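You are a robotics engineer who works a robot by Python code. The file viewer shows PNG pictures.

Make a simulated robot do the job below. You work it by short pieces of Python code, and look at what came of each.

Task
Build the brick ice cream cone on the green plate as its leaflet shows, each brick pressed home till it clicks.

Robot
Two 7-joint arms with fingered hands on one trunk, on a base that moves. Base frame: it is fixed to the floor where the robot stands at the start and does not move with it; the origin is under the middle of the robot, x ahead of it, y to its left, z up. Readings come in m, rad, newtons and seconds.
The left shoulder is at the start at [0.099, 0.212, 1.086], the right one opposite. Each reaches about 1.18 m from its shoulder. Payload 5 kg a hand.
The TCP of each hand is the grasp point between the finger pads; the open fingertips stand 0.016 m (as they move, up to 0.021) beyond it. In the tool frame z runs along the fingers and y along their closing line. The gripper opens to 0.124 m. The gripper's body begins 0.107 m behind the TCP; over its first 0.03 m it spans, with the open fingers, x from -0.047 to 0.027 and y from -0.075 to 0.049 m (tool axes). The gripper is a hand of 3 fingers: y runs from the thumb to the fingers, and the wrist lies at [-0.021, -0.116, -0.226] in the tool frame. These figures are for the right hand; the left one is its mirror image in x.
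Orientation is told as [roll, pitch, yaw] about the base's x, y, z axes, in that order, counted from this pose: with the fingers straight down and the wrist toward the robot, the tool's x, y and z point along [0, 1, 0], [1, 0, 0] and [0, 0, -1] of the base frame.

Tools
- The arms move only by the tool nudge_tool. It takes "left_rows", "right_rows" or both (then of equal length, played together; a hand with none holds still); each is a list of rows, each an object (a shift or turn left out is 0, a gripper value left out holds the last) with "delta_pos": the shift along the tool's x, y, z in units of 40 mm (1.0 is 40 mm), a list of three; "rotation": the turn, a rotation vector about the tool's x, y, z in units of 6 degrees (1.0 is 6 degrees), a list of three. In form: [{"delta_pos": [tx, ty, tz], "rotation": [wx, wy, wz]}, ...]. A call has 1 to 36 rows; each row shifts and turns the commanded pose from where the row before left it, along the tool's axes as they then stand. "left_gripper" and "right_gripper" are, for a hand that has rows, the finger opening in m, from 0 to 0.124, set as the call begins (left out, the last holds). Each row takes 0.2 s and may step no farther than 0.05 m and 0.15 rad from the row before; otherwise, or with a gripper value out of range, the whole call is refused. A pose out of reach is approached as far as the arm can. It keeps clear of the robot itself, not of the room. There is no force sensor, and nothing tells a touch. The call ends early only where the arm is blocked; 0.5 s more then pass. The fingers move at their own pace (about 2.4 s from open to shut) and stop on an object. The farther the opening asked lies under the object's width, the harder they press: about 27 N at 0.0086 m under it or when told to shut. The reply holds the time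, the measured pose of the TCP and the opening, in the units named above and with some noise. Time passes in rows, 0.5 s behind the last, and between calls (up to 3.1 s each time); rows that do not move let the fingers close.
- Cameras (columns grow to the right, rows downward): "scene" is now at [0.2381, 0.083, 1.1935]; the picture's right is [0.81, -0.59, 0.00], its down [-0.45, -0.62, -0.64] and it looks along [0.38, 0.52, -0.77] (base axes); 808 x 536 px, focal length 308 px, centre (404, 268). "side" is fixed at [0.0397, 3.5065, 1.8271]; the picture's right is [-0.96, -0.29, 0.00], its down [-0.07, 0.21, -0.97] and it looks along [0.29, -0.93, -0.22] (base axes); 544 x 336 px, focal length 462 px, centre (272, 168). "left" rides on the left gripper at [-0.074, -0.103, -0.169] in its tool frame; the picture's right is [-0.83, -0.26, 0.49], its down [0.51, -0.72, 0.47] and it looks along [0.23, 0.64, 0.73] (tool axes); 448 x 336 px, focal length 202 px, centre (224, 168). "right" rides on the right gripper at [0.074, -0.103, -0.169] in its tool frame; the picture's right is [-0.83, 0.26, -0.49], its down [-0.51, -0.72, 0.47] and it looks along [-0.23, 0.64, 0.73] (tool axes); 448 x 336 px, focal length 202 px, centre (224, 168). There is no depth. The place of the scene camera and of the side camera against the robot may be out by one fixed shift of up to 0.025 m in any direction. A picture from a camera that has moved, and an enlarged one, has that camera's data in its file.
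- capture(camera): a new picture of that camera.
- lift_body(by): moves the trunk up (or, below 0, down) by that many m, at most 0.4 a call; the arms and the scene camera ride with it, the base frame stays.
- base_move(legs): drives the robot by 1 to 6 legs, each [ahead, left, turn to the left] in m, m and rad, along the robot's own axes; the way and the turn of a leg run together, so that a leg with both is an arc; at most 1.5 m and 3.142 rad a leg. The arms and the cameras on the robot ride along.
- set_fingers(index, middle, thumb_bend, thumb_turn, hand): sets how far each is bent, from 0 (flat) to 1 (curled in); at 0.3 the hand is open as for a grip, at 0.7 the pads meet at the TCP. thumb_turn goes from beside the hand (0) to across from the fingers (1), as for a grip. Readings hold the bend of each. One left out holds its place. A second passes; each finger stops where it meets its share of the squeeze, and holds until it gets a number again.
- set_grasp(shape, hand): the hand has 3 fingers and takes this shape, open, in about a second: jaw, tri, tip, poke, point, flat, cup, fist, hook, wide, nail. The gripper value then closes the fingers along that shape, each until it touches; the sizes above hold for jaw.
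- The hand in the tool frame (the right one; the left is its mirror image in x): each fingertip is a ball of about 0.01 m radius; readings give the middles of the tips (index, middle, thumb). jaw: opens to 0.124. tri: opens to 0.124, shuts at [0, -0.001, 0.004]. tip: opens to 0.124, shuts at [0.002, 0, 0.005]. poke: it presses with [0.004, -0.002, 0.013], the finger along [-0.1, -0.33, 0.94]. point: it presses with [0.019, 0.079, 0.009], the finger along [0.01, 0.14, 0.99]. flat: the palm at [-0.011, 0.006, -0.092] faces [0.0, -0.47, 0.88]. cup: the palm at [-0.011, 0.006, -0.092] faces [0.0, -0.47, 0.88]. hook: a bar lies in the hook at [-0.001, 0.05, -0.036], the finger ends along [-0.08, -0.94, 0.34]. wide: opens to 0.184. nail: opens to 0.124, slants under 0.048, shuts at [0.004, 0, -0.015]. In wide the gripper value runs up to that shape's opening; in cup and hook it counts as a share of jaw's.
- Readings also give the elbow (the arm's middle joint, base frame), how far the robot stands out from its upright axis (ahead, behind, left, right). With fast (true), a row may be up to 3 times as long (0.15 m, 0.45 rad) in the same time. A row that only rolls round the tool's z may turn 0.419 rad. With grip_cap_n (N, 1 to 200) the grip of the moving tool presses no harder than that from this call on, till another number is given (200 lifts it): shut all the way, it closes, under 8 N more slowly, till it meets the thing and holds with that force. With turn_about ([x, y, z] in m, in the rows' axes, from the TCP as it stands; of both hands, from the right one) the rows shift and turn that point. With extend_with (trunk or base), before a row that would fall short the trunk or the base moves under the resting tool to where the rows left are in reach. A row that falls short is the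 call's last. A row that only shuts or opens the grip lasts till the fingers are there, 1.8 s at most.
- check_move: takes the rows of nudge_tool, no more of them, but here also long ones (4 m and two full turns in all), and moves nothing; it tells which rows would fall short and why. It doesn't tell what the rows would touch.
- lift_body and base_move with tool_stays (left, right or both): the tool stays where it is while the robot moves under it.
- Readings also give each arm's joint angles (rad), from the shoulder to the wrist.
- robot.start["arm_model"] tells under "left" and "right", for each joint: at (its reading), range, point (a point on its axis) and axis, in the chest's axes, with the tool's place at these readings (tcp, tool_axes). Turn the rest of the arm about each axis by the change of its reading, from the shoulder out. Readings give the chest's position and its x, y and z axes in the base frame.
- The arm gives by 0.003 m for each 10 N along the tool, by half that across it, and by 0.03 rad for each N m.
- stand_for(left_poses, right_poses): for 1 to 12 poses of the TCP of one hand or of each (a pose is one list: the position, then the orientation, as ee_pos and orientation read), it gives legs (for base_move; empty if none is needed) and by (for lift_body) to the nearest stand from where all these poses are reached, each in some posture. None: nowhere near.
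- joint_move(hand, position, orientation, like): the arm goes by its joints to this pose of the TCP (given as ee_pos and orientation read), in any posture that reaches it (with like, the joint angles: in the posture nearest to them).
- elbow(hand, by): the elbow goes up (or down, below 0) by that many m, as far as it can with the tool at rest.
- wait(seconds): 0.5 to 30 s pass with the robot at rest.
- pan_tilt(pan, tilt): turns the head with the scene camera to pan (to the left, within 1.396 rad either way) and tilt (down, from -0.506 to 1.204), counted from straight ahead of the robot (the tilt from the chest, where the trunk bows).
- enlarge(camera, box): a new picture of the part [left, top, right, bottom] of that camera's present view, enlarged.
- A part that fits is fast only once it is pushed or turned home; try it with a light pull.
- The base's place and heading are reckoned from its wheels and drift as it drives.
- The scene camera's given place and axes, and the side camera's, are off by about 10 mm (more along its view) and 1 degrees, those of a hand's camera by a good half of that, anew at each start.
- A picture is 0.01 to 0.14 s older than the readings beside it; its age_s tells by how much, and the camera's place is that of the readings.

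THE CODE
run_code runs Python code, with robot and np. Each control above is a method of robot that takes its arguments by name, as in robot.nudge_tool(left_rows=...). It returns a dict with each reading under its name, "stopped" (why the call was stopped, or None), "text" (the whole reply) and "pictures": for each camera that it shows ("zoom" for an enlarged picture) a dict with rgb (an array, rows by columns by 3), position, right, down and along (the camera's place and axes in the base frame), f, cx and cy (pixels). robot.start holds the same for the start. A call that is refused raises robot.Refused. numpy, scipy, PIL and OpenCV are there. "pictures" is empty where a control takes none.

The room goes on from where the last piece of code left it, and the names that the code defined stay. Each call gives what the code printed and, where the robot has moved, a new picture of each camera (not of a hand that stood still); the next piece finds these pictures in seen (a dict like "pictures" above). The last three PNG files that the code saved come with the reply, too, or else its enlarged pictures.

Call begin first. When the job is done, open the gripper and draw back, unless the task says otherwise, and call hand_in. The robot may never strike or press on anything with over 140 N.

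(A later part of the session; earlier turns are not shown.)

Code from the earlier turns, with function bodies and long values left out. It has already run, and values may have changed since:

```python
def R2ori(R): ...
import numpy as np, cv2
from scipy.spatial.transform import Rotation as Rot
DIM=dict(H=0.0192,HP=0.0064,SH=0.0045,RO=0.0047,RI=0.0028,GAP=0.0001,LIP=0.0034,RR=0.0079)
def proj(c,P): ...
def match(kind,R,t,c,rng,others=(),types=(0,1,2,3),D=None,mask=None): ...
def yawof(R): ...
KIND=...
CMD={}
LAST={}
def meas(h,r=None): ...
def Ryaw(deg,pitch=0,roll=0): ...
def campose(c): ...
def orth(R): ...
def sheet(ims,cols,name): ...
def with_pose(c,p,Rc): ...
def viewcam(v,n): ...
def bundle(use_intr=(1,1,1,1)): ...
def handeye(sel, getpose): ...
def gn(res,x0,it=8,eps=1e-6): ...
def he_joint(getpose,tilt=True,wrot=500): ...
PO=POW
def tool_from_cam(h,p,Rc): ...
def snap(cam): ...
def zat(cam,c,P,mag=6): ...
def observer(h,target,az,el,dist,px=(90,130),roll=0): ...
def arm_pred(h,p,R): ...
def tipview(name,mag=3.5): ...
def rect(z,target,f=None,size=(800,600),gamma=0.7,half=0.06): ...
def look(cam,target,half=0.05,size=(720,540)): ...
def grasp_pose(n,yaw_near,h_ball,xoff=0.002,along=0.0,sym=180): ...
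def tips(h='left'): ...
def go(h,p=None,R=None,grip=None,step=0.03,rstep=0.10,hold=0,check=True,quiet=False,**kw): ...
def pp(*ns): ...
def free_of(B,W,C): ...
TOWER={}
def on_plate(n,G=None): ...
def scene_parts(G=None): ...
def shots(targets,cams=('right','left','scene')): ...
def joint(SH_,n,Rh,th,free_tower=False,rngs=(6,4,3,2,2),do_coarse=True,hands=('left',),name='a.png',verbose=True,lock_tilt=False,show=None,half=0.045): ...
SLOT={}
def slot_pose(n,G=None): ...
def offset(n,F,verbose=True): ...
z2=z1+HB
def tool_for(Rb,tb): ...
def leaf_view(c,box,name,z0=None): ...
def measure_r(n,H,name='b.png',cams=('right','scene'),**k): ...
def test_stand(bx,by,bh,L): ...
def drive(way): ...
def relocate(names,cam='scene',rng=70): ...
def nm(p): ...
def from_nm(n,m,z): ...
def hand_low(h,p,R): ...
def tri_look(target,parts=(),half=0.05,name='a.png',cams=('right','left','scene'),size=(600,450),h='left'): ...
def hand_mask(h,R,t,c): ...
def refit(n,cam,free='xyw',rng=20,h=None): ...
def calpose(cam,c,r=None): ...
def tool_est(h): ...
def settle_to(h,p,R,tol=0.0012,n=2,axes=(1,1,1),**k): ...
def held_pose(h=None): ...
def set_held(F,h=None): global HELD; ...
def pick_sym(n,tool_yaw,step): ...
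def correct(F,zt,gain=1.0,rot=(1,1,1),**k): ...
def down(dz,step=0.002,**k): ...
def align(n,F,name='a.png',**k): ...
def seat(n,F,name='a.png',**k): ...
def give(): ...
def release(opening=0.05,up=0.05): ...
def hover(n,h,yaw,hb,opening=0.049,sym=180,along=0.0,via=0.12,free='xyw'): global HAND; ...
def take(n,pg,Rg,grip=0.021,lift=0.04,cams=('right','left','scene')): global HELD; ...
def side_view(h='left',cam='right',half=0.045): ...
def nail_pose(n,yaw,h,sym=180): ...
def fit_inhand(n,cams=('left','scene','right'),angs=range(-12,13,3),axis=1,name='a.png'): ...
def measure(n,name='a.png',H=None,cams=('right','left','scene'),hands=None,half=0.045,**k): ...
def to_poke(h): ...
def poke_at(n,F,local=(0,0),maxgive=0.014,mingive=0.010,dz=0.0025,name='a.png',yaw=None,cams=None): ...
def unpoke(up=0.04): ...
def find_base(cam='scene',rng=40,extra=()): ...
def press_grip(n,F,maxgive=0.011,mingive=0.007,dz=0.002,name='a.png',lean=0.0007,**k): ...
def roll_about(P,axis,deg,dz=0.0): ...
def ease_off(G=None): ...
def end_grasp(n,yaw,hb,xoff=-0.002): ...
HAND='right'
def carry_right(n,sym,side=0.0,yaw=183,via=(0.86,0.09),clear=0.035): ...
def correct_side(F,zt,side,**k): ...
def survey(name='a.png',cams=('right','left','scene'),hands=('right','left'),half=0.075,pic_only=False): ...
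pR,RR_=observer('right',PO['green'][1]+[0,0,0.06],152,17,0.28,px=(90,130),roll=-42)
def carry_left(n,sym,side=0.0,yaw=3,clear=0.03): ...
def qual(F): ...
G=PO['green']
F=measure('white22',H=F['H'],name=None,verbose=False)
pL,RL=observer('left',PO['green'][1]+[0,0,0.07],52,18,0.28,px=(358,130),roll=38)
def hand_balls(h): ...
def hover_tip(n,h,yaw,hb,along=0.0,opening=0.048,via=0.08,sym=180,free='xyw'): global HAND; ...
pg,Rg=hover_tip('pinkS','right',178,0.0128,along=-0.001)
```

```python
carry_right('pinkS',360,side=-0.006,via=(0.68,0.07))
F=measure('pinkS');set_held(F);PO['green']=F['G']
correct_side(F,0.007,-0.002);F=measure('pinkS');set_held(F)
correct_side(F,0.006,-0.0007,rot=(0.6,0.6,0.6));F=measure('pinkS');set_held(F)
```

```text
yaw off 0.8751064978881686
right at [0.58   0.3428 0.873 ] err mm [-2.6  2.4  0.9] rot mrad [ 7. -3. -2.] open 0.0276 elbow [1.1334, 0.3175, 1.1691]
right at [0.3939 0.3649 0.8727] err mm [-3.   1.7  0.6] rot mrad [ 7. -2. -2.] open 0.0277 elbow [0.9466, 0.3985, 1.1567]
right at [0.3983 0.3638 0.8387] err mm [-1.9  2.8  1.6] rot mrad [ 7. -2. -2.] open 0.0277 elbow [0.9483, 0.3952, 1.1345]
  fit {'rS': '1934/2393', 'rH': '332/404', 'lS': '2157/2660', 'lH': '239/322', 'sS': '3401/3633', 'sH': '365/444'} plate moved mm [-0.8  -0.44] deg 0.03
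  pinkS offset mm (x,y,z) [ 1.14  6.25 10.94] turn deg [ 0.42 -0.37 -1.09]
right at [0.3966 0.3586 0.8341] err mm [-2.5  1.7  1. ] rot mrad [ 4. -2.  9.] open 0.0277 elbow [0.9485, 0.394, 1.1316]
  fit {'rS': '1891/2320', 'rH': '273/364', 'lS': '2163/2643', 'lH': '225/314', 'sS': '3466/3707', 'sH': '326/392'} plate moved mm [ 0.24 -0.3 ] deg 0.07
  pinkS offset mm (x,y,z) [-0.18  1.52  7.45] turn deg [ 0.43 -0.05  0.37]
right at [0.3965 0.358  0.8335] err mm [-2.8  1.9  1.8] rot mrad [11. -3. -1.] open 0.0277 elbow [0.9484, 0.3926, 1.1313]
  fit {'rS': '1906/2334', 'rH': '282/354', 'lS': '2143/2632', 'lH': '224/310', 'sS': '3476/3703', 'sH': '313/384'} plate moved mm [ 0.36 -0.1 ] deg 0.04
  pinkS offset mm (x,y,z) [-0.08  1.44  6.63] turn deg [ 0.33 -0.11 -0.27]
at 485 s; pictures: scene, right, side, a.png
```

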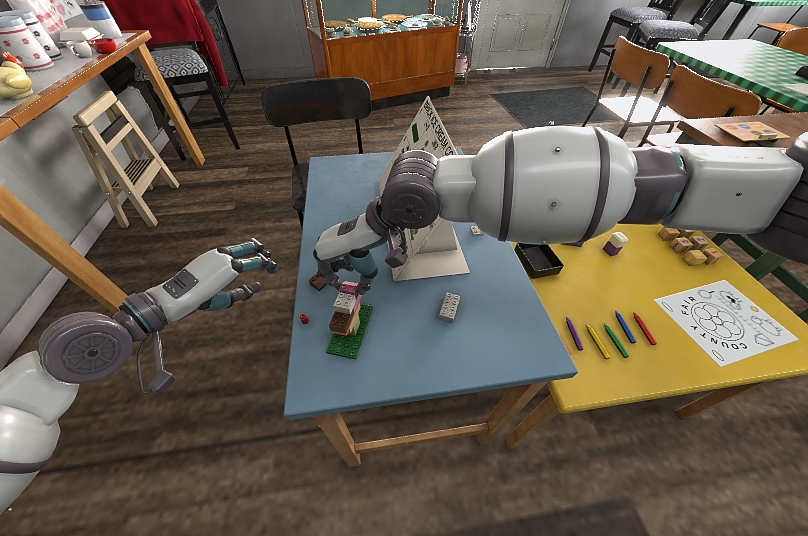

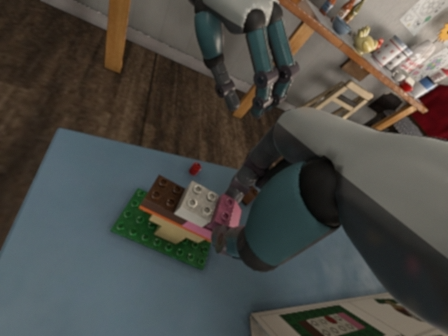

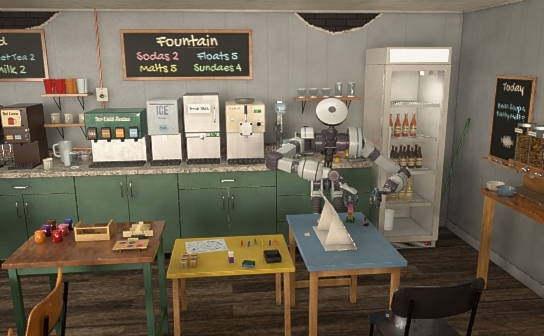

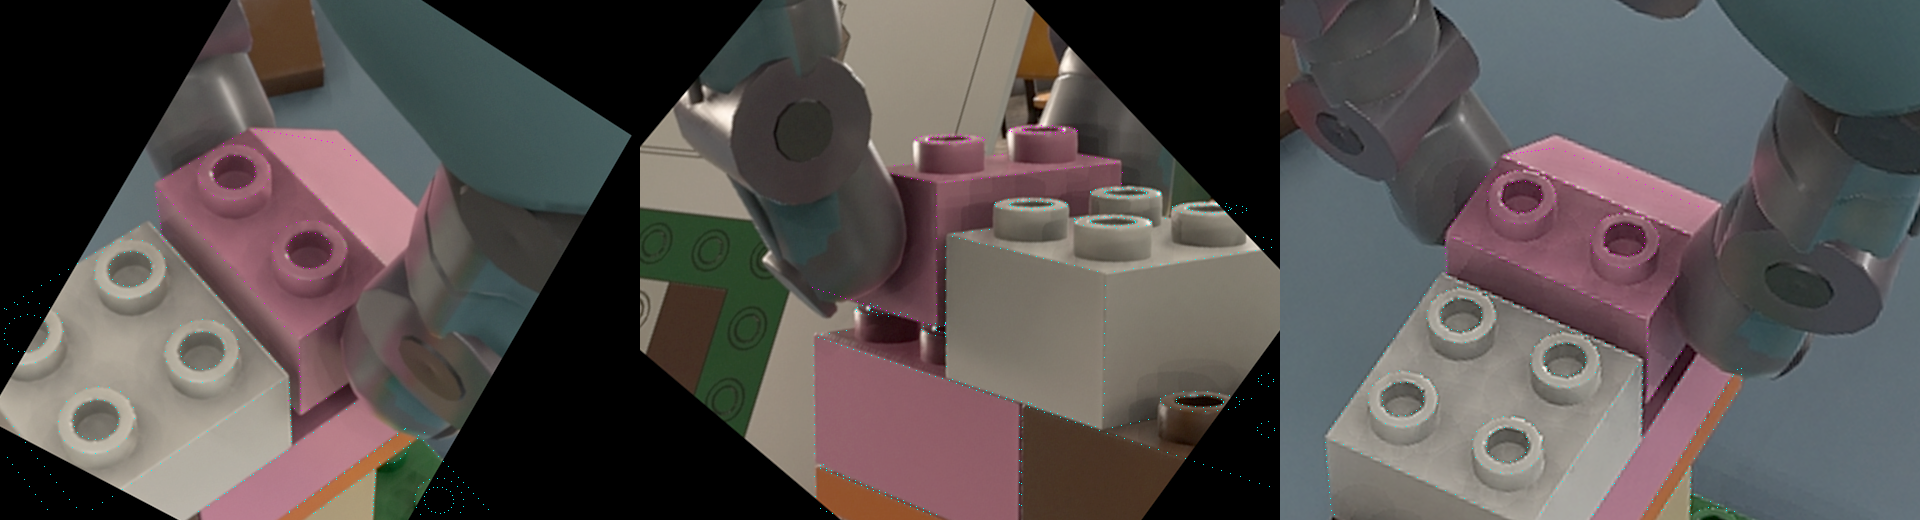

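```python
Z=[with_pose(s['z'][0],*F['CP'][s['cam']]) for s in F['S']];best=None
for lip in np.arange(0.0035,0.0085,0.0005):
    DIM['LIP']=float(lip);tot=0
    for c in Z:
        m=match(KIND['pinkS'],*F['H'],c,3,scene_parts(),mask=hand_mask('right',*F['H'],c))
        tot+=(np.abs(((proj(c,m[1]@F['H'][0].T+F['H'][1])-m[2])*m[3]).sum(1))<0.8).sum()
    if best is None or tot>best[0]: best=(tot,lip)
print(best);DIM['LIP']=float(best[1])
F=align('pinkS',F);F=seat('pinkS',F)
if F['d'][2]<0.0037 and np.linalg.norm(F['d'][:2])<0.0005:
    PO['green']=F['G'];F=press_grip('pinkS',F,dz=0.0015,maxgive=0.0085,mingive=0.006,name='b.png',lean=0.0008)
```

```text
(np.int64(395), np.float64(0.006500000000000001))
  fit {'rS': '1939/2340', 'rH': '322/348', 'lS': '2081/2536', 'lH': '213/304', 'sS': '3536/3761', 'sH': '350/388'} plate moved mm [-0.02 -0.88] deg 0.09
  pinkS offset mm (x,y,z) [-0.55 -0.2   4.59] turn deg [ 0.28 -0.05  0.05]
right at [0.3963 0.3558 0.8296] err mm [-3.5  0.7  1.1] rot mrad [11. -3.  1.] open 0.0277 elbow [0.9479, 0.3961, 1.1268]
  fit {'rS': '1951/2359', 'rH': '315/344', 'lS': '2112/2557', 'lH': '206/282', 'sS': '3528/3760', 'sH': '346/378'} plate moved mm [-0.38 -1.03] deg 0.10
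  pinkS offset mm (x,y,z) [0.02 0.17 3.56] turn deg [ 0.68  0.05 -0.13]
right at [0.3962 0.3558 0.8292] err mm [-3.6  0.9  1.7] rot mrad [11. -3. -1.] open 0.0287 elbow [0.9479, 0.3961, 1.1268]
  fit {'rS': '1939/2349', 'rH': '313/340', 'lS': '2102/2559', 'lH': '199/276', 'sS': '3542/3760', 'sH': '338/378'} plate moved mm [-0.35 -0.99] deg 0.08
  pinkS offset mm (x,y,z) [0.04 0.13 3.41] turn deg [0.9  0.38 0.06]
  seated
  pinkS offset mm (x,y,z) [0.03 0.14 3.32] turn deg [0.9  0.19 0.07]
   hand-cmd [-3.2  1.6  3. ] slip 0.1 mm, plate [0.2 0.2] {'r': '0.83', 'l': '0.82', 's': '0.94'}
  pinkS offset mm (x,y,z) [-0.06  0.16  2.81] turn deg [0.68 0.2  0.1 ]
   hand-cmd [-3.5  2.2  3.4] slip 0.5 mm, plate [0.  0.5] {'r': '0.75', 'l': '0.73', 's': '0.87'}
  pinkS offset mm (x,y,z) [-0.16  0.15  2.27] turn deg [1.11 0.39 0.18]
   hand-cmd [-3.5  2.6  5. ] slip 0.4 mm, plate [-0.1  0.9] {'r': '0.60', 'l': '0.68', 's': '0.84'}
  pinkS offset mm (x,y,z) [-0.08  0.08  0.64] turn deg [ 1.13  0.29 -0.07]
   hand-cmd [-4.3  2.4  3.3] slip 0.7 mm, plate [-0.4  0.7] {'r': '0.59', 'l': '0.65', 's': '0.80'}
  pinkS offset mm (x,y,z) [-0.05  0.11 -0.23] turn deg [0.91 0.   0.02]
   hand-cmd [-4.3  2.5  4.4] slip 0.7 mm, plate [-0.2  0.8] {'r': '0.58', 'l': '0.63', 's': '0.80'}
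  pinkS offset mm (x,y,z) [-0.01  0.11 -0.34] turn deg [ 0.59 -0.15 -0.  ]
   hand-cmd [-4.3  2.5  5.9] slip 0.7 mm, plate [-0.2  0.8] {'r': '0.59', 'l': '0.64', 's': '0.80'}
  pinkS offset mm (x,y,z) [-0.14  0.17 -0.58] turn deg [ 0.15 -0.11  0.2 ]
   hand-cmd [-4.3  3.   8. ] slip 0.7 mm, plate [-0.6  1.1] {'r': '0.58', 'l': '0.61', 's': '0.79'}
at 491 s; pictures: scene, right, side, a.png, b.png
```

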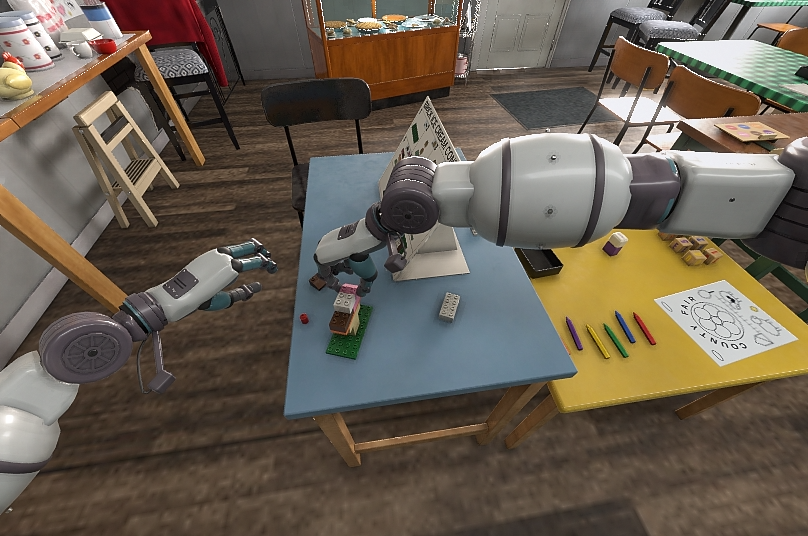

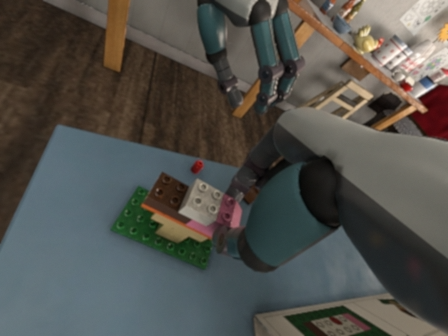

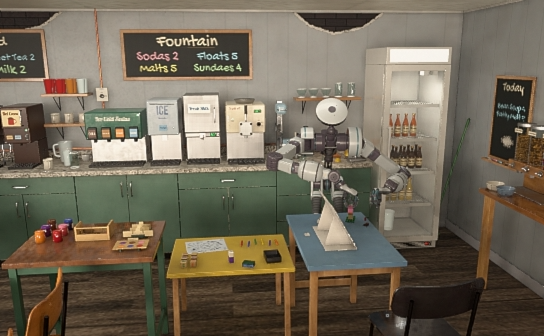

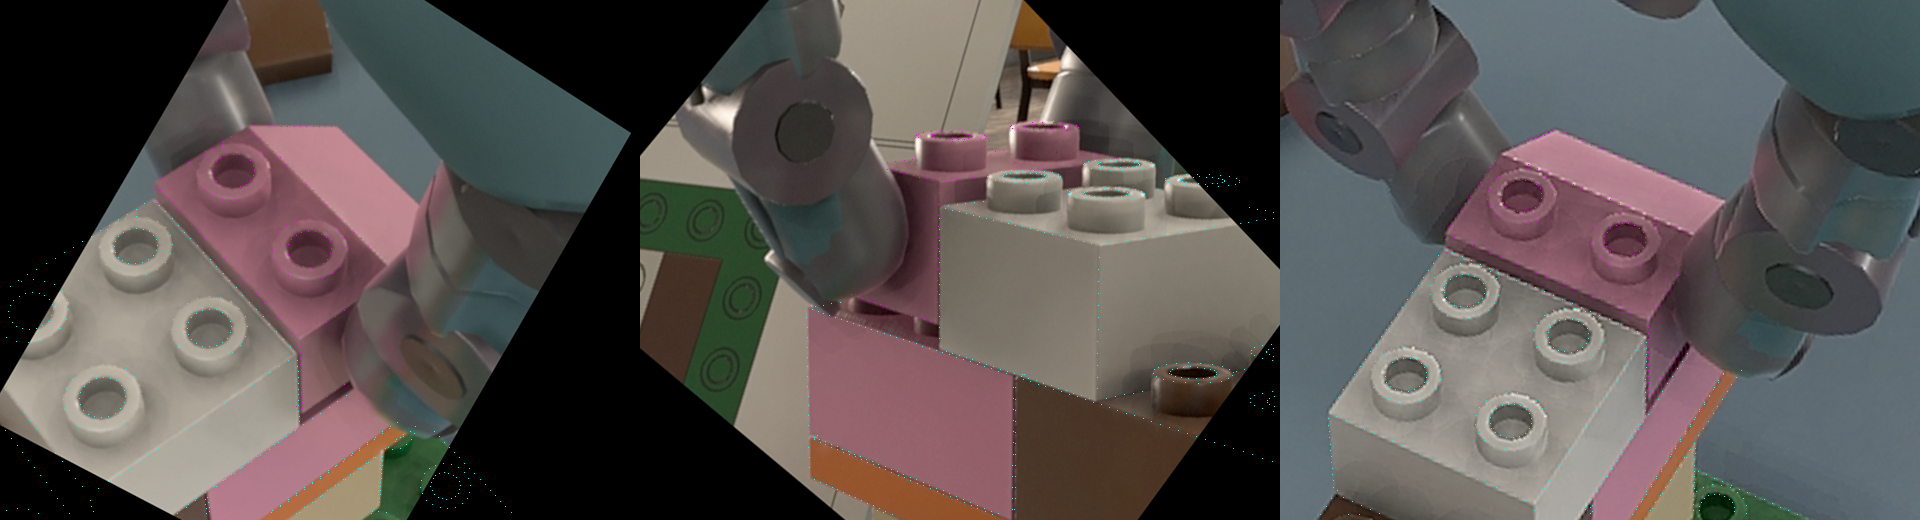

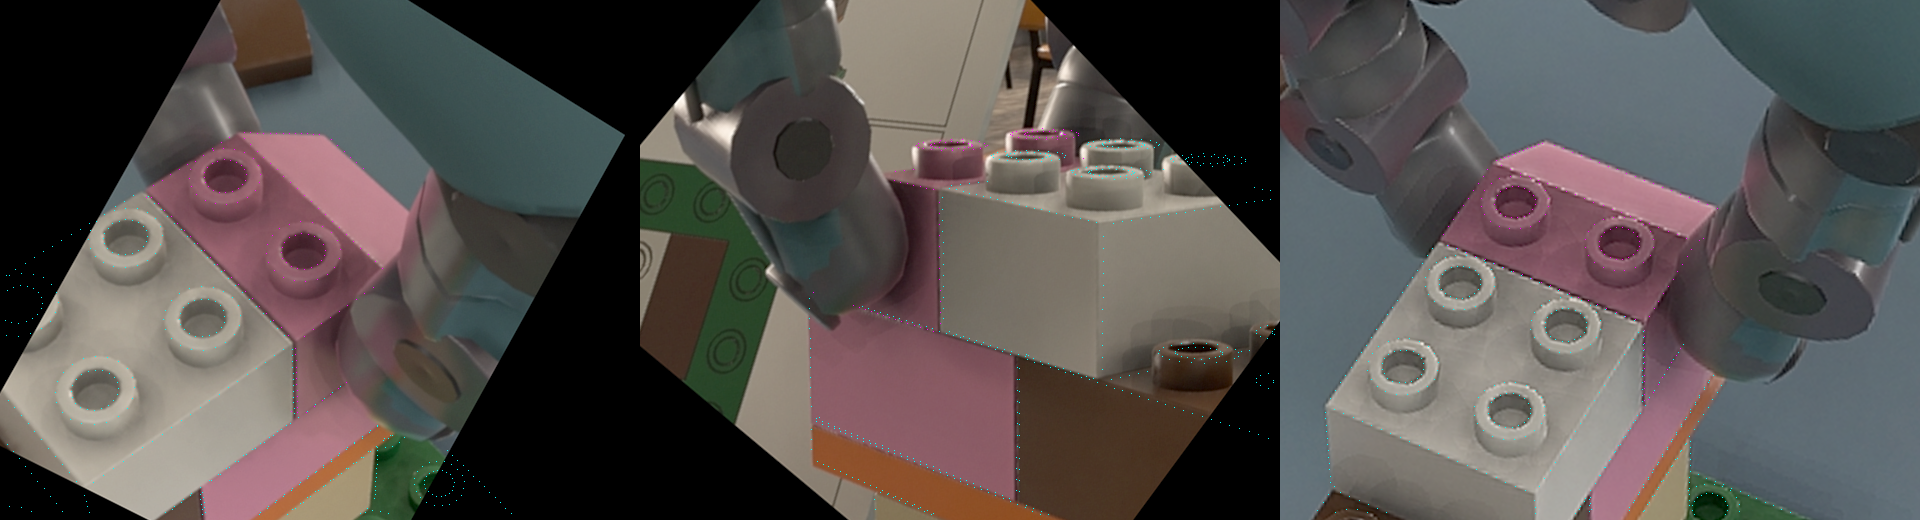

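```python
release(up=0.05)
TOWER['pinkS']=SLOT['pinkS']
go('right',CMD['right'][0]+[0.06,-0.03,0.02])
pR,RR_=observer('right',PO['green'][1]+[0,0,0.08],150,20,0.28,px=(90,130),roll=-42);print(nm(pR),[nm(x).tolist() for x in hand_low('right',pR,RR_)])
go('right',from_nm(0.72,0.10,0.91),RR_);LAST['r']=robot.set_grasp(shape='jaw',hand='right');go('right',pR,RR_,grip=0.03,hold=6)
find_base(rng=15)
def survey(name='a.png',cams=('right','left','scene'),hands=('right','left'),half=0.08):
    G=PO['green'];top=max(TOWER[n][1][2] for n in TOWER)+0.02
    S_=shots([(G[1]+[0,0,top/2],half),(G[1]+[0,0,top-0.025],0.05),(G[1]+[0,0,0.035],0.035),(G[1]+[0,0,0.008],0.06)],cams=cams)
    F=joint(S_,None,None,None,name=None,hands=hands);PO['green']=F['G'];G=F['G']
    B=np.vstack([hand_balls(h) for h in hands]);parts=scene_parts();names=['green']+list(TOWER);CP=[F['CP'][s['cam']] for s in S_];nc=len(CP)
    ctr=G[1]+[0,0,0.05];CP0=[s['pose'] for s in S_];nomi=list(parts)
    for rng in(5,4,3,2):
        M=[]
        for i,s in enumerate(S_):
            for z in s['z']:
                c=with_pose(z,*CP[i])
                for j,(k,R,t) in enumerate(parts):
                    m=match(k,R,t,c,rng,[p for jj,p in enumerate(parts) if jj!=j],mask=lambda P,K:free_of(B,P@R.T+t,np.array(c['position'])))
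                    if len(m[0]): M.append((i,z,j,m))
        def unp(x):
            cp=[]
            for i in range(nc):
                d=x[6*i:6*i+6];Q=Rot.from_rotvec(d[3:]*0.001).as_matrix();cp.append((ctr+Q@(CP[i][0]-ctr)+d[:3]*0.001,Q@CP[i][1]))
            ps=[parts[0]]
            for j in range(1,len(parts)):
                d=x[6*nc+6*(j-1):6*nc+6*j];ps.append((parts[j][0],Rot.from_rotvec(d[3:]*0.01).as_matrix()@parts[j][1],parts[j][2]+d[:3]*0.001))
            return cp,ps
        def res(x):
            cp,ps=unp(x);o=[]
            for i,z,j,m in M:
                X=(m[1]@ps[j][1].T+ps[j][2]-cp[i][0])@cp[i][1];o.append(((X[:,:2]/X[:,2:]*z['f']+[z['cx'],z['cy']]-m[2])*m[3]).sum(1))
            for i in range(nc): o.append(Rot.from_matrix(cp[i][1]@CP0[i][1].T).as_rotvec()*2000)
            return np.concatenate(o+[x*0.1])
        x=np.zeros(6*nc+6*(len(parts)-1));r0=res(x);J=np.stack([(res(x+1e-4*e)-r0)/1e-4 for e in np.eye(len(x))],1);nd=sum(len(m[3][0]) for m in M)
        for it in range(12):
            r=r0+J@x;w=np.ones(len(r));w[:nd]=1/(1+(r[:nd]/(max(0.6,rng/4)*(3 if it<2 else 1)))**2);x=x-np.linalg.solve(J.T@(J*w[:,None]),J.T@(w*r))
        CP,parts=unp(x)
    out={}
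    for n,(k,R1,t1),(_,R,t) in list(zip(names,parts,nomi))[1:]:
        out[n]=(G[0].T@(t1-t),G[0].T@Rot.from_matrix(R1@R.T).as_rotvec());print('  %-8s'%n,'mm',(out[n][0]*1000).round(2),'deg',np.degrees(out[n][1]).round(2))
    print('  inliers',(np.abs(res(x)[:nd])<1).mean().round(2))
    sheet([rect(with_pose(s['z'][0],*CP[i]),G[1]+[0,0,top/2],half=half,size=(640,760))['rgb'] for i,s in enumerate(S_) if s['z']],3,name)
    return out
out=survey()
```

```text
right at [0.3967 0.3575 0.8738] err mm [-3.1  2.6 -0.3] rot mrad [ 9. -3. -1.] open 0.0505 elbow [0.9498, 0.3939, 1.1551]
right at [0.456  0.3289 0.893 ] err mm [-3.8  4.  -1.1] rot mrad [ 4. -0. -1.] open 0.0505 elbow [1.0134, 0.3806, 1.1666]
[0.68  0.123 0.86 ] [[0.693, 0.108, 0.837], [0.703, 0.07, 0.849], [0.709, 0.029, 0.879], [0.661, -0.083, 0.895], [0.758, -0.102, 0.953], [0.659, 0.142, 0.873], [0.682, 0.151, 0.88]]
right at [0.6049 0.3848 0.9105] err mm [-1.8  0.6  0.5] rot mrad [0. 4. 2.] open 0.0505 elbow [1.2087, 0.208, 1.0454]
right at [0.5576 0.3884 0.86  ] err mm [-3.3 -0.6 -0.1] rot mrad [0. 2. 0.] open 0.0302 elbow [1.1629, 0.2275, 0.9901]
  base moved [ 0.5 -0.9  0. ] deg 0.63 [(1027, 1053, 0.21)]
  fit {'rS': '3857/6442', 'lS': '4193/6395', 'sS': '8314/9670'} plate moved mm [ 0.31 -0.43] deg -0.02
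  tanA     mm [-0.01 -0.08 -0.05] deg [ 0.12 -0.29  0.01]
  tanB     mm [-0.16 -0.03  0.36] deg [ 0.12 -0.38  0.04]
  tan24    mm [-0.41 -0.08  0.45] deg [ 0.23 -0.91  0.12]
  orange   mm [-0.92 -0.2   0.38] deg [ 0.01 -1.25  0.15]
  pink23   mm [-0.77 -0.19 -0.41] deg [ 0.23 -1.59  0.28]
  brown23  mm [-1.15 -0.09  0.7 ] deg [-0.03 -0.88  0.04]
  white22  mm [-1.4  -0.18  0.18] deg [-0.25 -0.88  0.09]
  pinkS    mm [-1.23 -0.1   0.  ] deg [ 0.14 -0.37  0.35]
  inliers 0.9
at 503 s; pictures: scene, right, side, a.png
```

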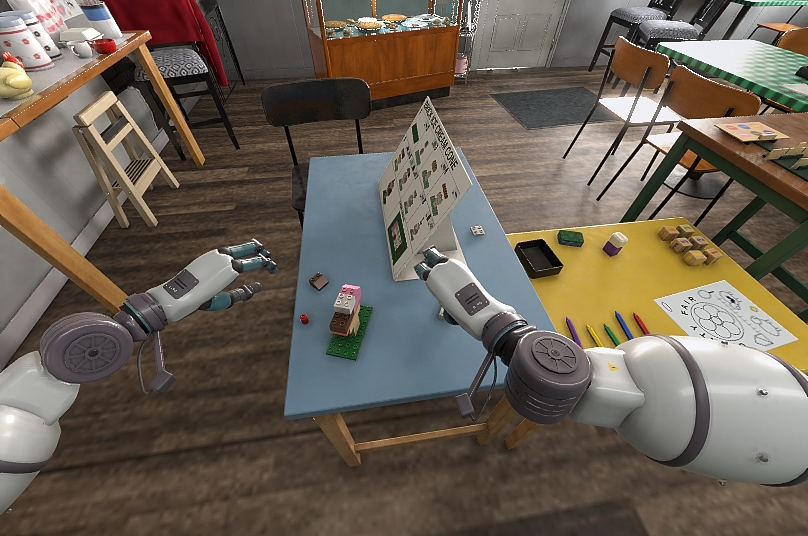

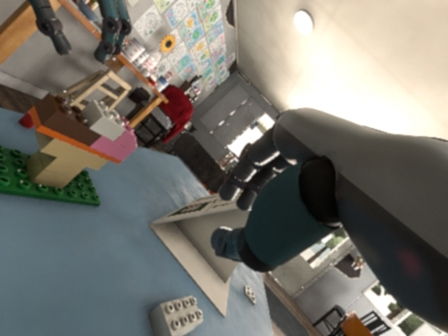

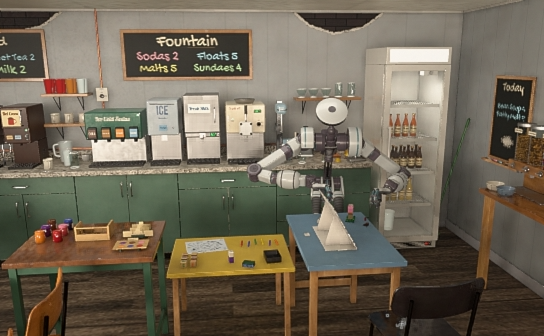

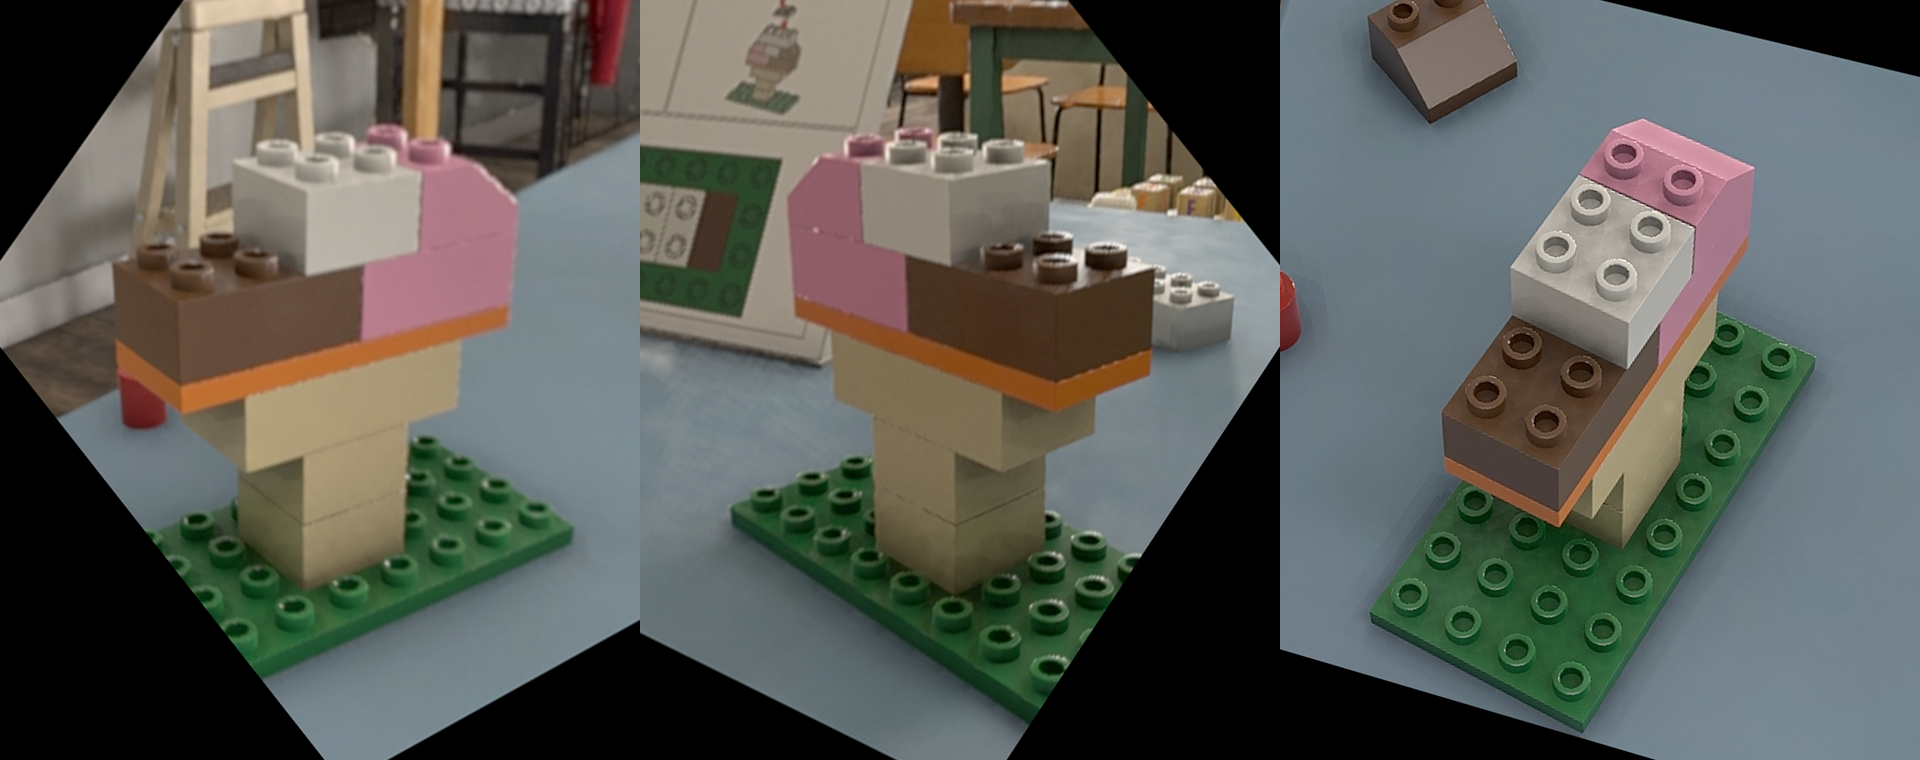

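```python
import inspect
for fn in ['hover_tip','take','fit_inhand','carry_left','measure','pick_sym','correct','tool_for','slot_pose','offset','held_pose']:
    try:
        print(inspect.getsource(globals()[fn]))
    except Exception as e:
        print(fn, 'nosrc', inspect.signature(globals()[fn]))
print(SLOT, KIND)
print({k:(np.degrees(yawof(v[0])).round(1),v[1].round(4)) for k,v in PO.items()})
```

```text
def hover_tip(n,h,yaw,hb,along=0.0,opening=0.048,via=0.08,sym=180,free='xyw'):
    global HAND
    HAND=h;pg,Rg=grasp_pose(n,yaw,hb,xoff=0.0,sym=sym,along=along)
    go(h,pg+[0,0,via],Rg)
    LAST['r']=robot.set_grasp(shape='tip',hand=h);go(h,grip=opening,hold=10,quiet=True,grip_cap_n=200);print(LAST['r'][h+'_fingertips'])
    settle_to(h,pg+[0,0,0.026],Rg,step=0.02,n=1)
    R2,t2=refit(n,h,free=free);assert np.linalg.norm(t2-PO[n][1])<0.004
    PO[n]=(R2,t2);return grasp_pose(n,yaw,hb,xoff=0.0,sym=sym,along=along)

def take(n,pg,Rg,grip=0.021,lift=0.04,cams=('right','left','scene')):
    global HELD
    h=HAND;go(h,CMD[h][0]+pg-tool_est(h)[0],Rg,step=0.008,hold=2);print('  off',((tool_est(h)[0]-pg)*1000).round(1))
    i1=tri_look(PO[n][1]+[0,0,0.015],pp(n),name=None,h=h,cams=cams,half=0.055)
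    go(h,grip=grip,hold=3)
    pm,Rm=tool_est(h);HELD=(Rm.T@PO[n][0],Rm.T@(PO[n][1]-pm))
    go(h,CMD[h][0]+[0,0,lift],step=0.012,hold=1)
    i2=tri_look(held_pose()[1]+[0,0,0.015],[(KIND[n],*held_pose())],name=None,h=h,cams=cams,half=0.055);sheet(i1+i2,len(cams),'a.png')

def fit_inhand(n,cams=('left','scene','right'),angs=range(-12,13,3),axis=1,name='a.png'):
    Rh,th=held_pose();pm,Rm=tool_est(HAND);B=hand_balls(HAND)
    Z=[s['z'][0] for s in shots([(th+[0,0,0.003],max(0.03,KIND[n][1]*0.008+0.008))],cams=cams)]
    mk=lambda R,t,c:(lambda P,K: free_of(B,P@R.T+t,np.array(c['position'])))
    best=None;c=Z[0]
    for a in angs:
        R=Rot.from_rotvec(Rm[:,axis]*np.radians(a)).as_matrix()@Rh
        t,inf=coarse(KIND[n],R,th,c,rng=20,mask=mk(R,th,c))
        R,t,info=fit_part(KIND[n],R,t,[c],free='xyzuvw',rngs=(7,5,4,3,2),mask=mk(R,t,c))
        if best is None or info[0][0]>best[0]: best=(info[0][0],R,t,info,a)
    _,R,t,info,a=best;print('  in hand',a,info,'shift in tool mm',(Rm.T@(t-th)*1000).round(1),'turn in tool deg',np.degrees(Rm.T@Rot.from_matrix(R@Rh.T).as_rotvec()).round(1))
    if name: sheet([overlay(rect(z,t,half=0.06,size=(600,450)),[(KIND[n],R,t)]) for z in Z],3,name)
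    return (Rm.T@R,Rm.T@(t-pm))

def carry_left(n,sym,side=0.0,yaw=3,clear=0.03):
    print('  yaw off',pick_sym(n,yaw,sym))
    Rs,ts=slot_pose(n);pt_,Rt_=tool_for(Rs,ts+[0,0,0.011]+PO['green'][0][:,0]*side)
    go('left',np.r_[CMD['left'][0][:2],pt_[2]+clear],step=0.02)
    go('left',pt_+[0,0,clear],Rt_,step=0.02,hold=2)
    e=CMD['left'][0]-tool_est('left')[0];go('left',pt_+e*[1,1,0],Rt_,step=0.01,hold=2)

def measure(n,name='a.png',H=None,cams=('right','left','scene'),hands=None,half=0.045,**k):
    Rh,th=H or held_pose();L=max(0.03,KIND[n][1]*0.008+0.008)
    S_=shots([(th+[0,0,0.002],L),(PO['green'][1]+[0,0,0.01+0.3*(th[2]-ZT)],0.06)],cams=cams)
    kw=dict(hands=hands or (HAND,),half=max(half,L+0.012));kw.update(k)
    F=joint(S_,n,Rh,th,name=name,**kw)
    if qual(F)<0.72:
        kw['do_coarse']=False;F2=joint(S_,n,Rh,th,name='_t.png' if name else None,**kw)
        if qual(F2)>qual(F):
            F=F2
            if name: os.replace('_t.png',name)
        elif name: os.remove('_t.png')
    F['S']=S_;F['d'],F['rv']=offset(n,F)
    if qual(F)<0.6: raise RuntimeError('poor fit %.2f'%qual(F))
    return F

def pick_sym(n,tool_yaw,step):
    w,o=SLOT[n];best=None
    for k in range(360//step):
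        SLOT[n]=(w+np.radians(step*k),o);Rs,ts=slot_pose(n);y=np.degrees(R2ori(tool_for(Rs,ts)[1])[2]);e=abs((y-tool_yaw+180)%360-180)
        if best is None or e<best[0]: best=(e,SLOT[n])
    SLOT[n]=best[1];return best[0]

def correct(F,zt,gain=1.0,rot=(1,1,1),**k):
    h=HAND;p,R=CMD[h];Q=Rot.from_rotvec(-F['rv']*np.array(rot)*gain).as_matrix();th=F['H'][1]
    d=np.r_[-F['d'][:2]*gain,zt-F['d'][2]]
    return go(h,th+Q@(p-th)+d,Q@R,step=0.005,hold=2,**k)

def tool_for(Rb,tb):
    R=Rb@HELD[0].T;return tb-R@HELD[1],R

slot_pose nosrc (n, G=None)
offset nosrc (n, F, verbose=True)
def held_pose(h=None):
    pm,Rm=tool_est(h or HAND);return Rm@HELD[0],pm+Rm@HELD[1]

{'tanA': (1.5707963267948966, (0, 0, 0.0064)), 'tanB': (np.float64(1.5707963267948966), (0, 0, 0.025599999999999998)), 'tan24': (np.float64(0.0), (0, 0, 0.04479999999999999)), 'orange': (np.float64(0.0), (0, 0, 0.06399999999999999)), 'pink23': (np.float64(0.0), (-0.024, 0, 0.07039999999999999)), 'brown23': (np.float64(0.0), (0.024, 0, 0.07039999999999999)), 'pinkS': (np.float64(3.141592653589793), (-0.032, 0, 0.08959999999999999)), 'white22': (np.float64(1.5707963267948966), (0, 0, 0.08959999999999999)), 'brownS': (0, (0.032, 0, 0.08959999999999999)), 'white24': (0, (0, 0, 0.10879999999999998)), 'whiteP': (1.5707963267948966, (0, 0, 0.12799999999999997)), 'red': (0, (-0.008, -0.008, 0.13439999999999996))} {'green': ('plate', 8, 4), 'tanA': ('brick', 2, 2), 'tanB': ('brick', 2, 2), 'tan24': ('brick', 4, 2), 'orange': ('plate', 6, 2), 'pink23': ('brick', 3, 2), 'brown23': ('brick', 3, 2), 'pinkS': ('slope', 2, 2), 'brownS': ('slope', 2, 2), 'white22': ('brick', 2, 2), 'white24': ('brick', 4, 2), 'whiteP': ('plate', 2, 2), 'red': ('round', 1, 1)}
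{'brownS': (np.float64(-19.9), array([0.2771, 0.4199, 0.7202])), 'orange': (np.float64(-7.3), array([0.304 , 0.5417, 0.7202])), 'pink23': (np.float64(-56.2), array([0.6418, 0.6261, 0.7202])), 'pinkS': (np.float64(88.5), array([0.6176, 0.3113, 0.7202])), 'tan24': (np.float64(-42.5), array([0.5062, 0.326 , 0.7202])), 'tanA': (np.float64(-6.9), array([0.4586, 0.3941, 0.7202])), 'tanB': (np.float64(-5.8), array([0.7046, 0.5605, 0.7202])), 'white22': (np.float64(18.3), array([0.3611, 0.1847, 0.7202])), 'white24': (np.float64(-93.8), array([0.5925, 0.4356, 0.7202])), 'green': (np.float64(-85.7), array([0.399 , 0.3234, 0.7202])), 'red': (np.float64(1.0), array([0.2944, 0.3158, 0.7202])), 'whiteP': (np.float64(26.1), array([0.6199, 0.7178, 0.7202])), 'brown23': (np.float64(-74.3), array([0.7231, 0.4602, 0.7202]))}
at 503 s; pictures: none, as the robot has not moved
```

```python
go('left',pL+[0,0,0.06],RL)
go('left',np.array([0.28,0.35,0.94]),Ryaw(35))
pg,Rg=hover_tip('brownS','left',70,0.0128,along=-0.001,via=0.12)
print(pg,np.degrees(R2ori(Rg)))
i1=tri_look(PO['brownS'][1]+[0,0,0.015],pp('brownS'),name='a.png',h='left',cams=('left','scene'),half=0.06)
```

```text
left at [0.2306 0.3216 0.9046] err mm [ 5.6  0.3 -0.8] rot mrad [-7.  3.  4.] open 0.0314 elbow [0.0863, -0.333, 0.9142]
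left at [0.2804 0.3519 0.9393] err mm [ 0.4  1.9 -0.7] rot mrad [-6.  5.  6.] open 0.0314 elbow [0.0262, -0.0774, 0.9873]
left at [0.2783 0.4212 0.8552] err mm [ 2.1  1.  -1.8] rot mrad [-9. -3.  9.] open 0.0314 elbow [0.0591, -0.0645, 0.9401]
[[-0.001, 0.0341, 0.0049], [0.0134, -0.0037, -0.0558], [0.0001, -0.0354, 0.0027]]
left at [0.2781 0.4211 0.7608] err mm [ 1.9  0.9 -2.2] rot mrad [-6. -2.  7.] open 0.0477 elbow [0.075, -0.0897, 0.909]
   trimmed [-2.4 -1.1  1.9] -> [-0.1  1.1  0.4]
  refit brownS left [0.9 0.3 0. ] 0.11 [(189, 222, 0.47)]
[0.2771 0.4205 0.737 ] [ 0.      0.     70.2522]
at 515 s; pictures: scene, left, side, a.png
```

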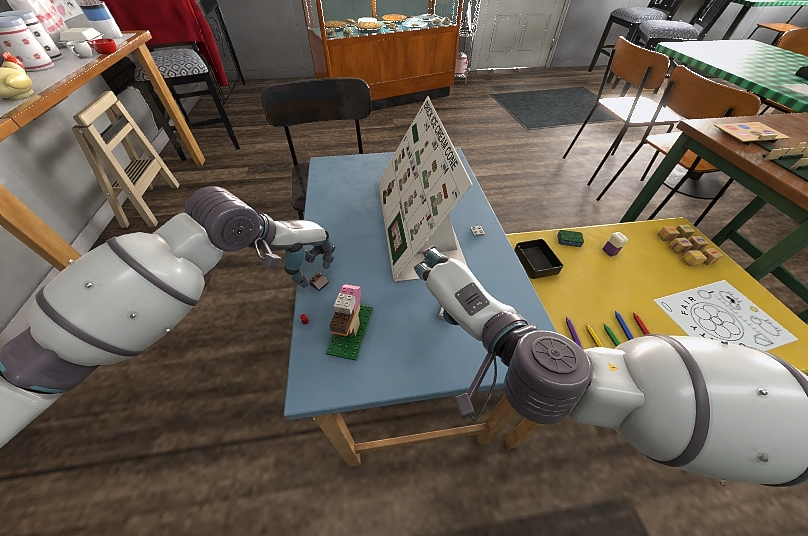

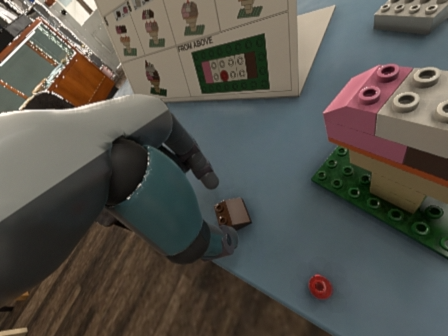

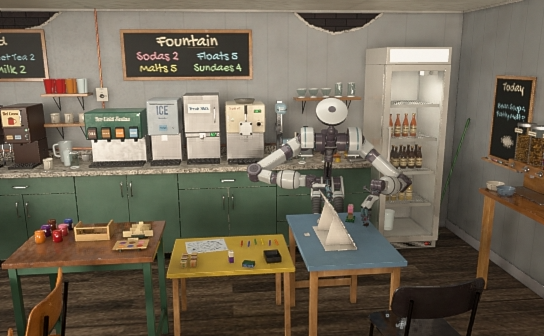

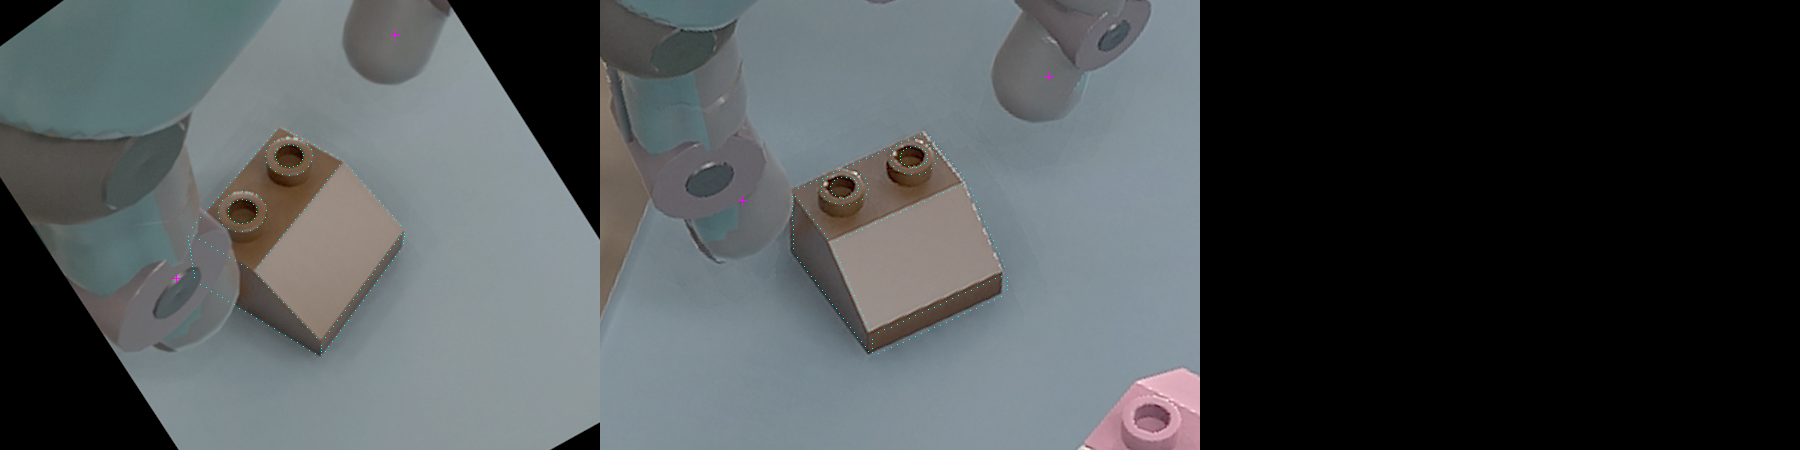

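```python
take('brownS',pg,Rg,grip=0.021,lift=0.04,cams=('left','scene'))
HELD=fit_inhand('brownS',cams=('left','scene'),name='b.png')
```

```text
left at [0.2777 0.4185 0.7377] err mm [ 2.9  0.3 -0.8] rot mrad [-6. -2.  5.] open 0.0477 elbow [0.0798, -0.0972, 0.9024]
  off [ 1.1 -1.9  0.3]
left at [0.2777 0.4184 0.7377] err mm [ 2.9  0.2 -0.8] rot mrad [-6. -2.  5.] open 0.0267 elbow [0.0798, -0.0972, 0.9024]
left at [0.2766 0.4183 0.7775] err mm [ 1.8  0.1 -1. ] rot mrad [-6. -2.  5.] open 0.0273 elbow [0.0707, -0.0903, 0.9157]
  in hand -9 [(94, 120, 0.39)] shift in tool mm [1.  1.3 4.5] turn in tool deg [-1.5 -2.1  2.8]
at 519 s; pictures: scene, left, side, a.png, b.png
```

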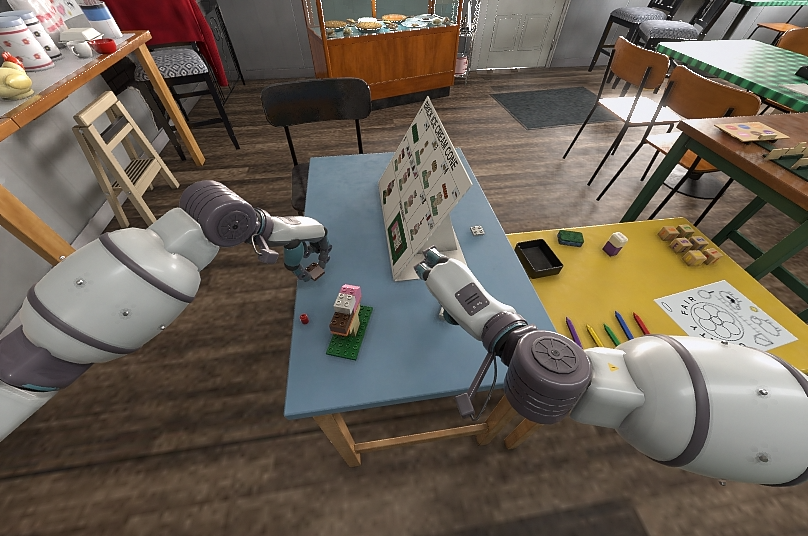

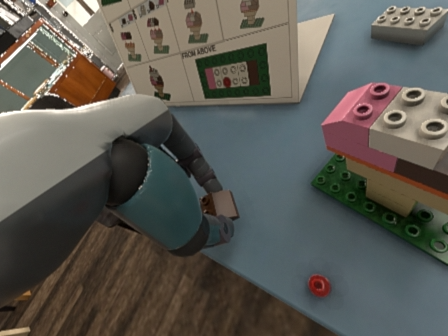

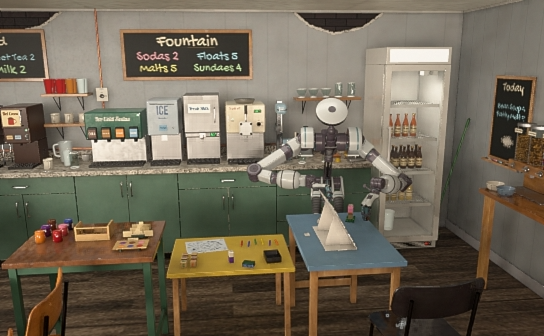

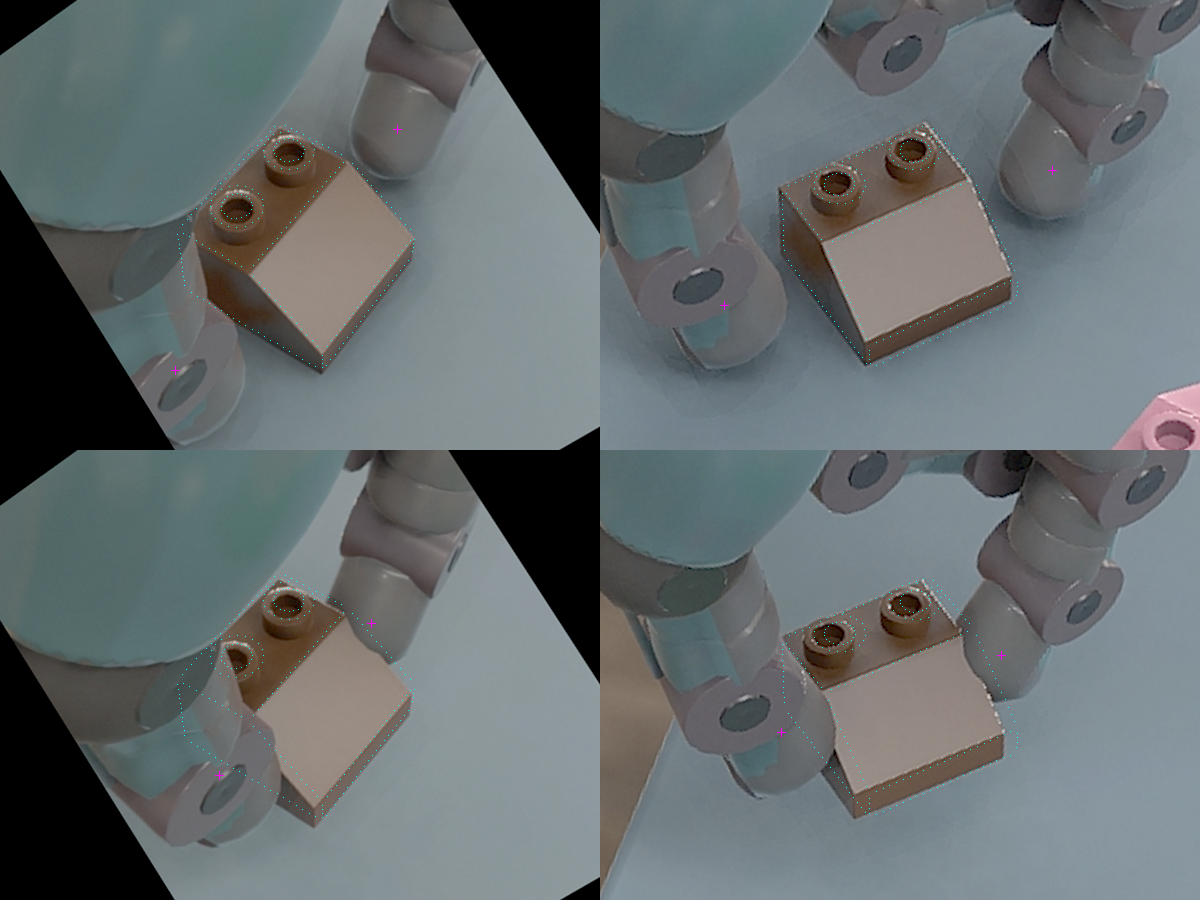

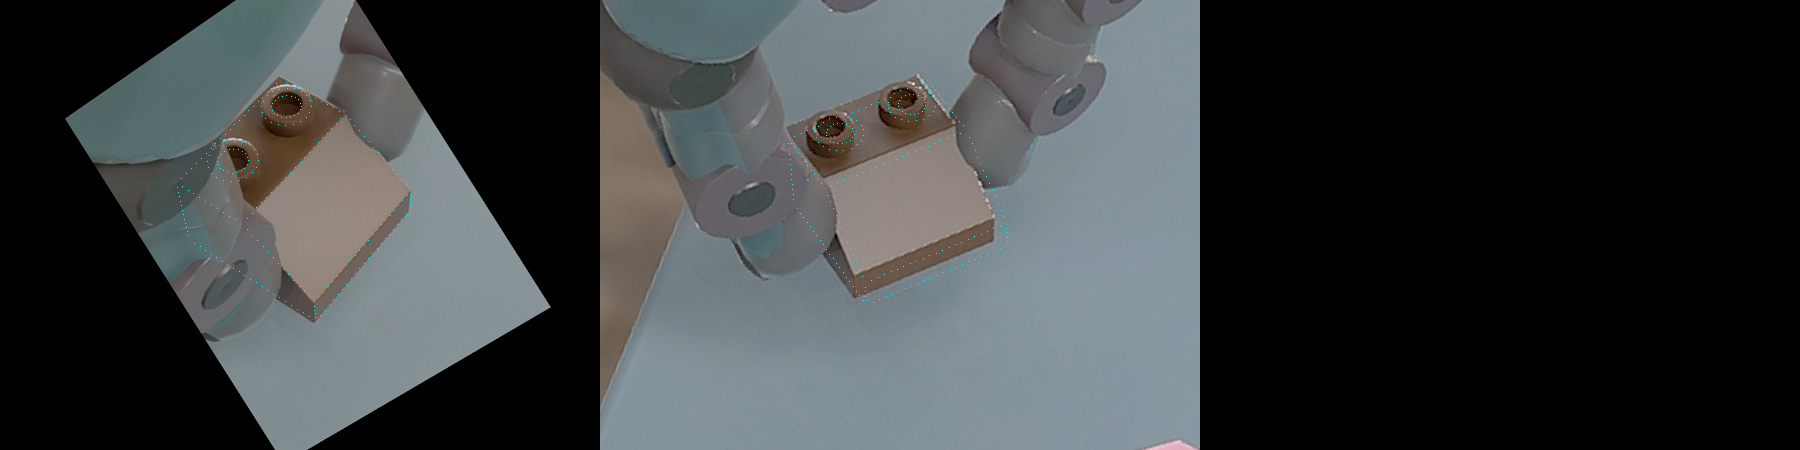

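```python
HELD=(HELD[0],HELD[1]-np.array([0.0005,0.0007,0.002]))
carry_left('brownS',360,side=0.006,yaw=3,clear=0.04)
print(SLOT['brownS'])
F=measure('brownS');set_held(F)
```

```text
yaw off 4.412248062310226
left at [0.2765 0.4183 0.8776] err mm [ 1.7  0.1 -2.8] rot mrad [-6. -2.  5.] open 0.0273 elbow [0.0546, -0.0632, 0.9469]
left at [0.4027 0.2855 0.8793] err mm [ 2.2  2.1 -1.1] rot mrad [-1.  2.  5.] open 0.0264 elbow [0.058, -0.0539, 0.9521]
left at [0.4006 0.2831 0.8395] err mm [ 3.1  1.8 -0.9] rot mrad [-1.  2.  7.] open 0.0264 elbow [0.0571, -0.0711, 0.9398]
(np.float64(0.0), (0.032, 0, 0.08959999999999999))
  fit {'rS': '1418/2488', 'rH': '71/156', 'lS': '1109/1482', 'lH': '206/242', 'sS': '2638/3156', 'sH': '413/470'} plate moved mm [0.79 0.05] deg -0.13
  brownS offset mm (x,y,z) [-2.49 -8.25 12.3 ] turn deg [0.84 2.41 2.71]
at 525 s; pictures: scene, left, side, a.png
```

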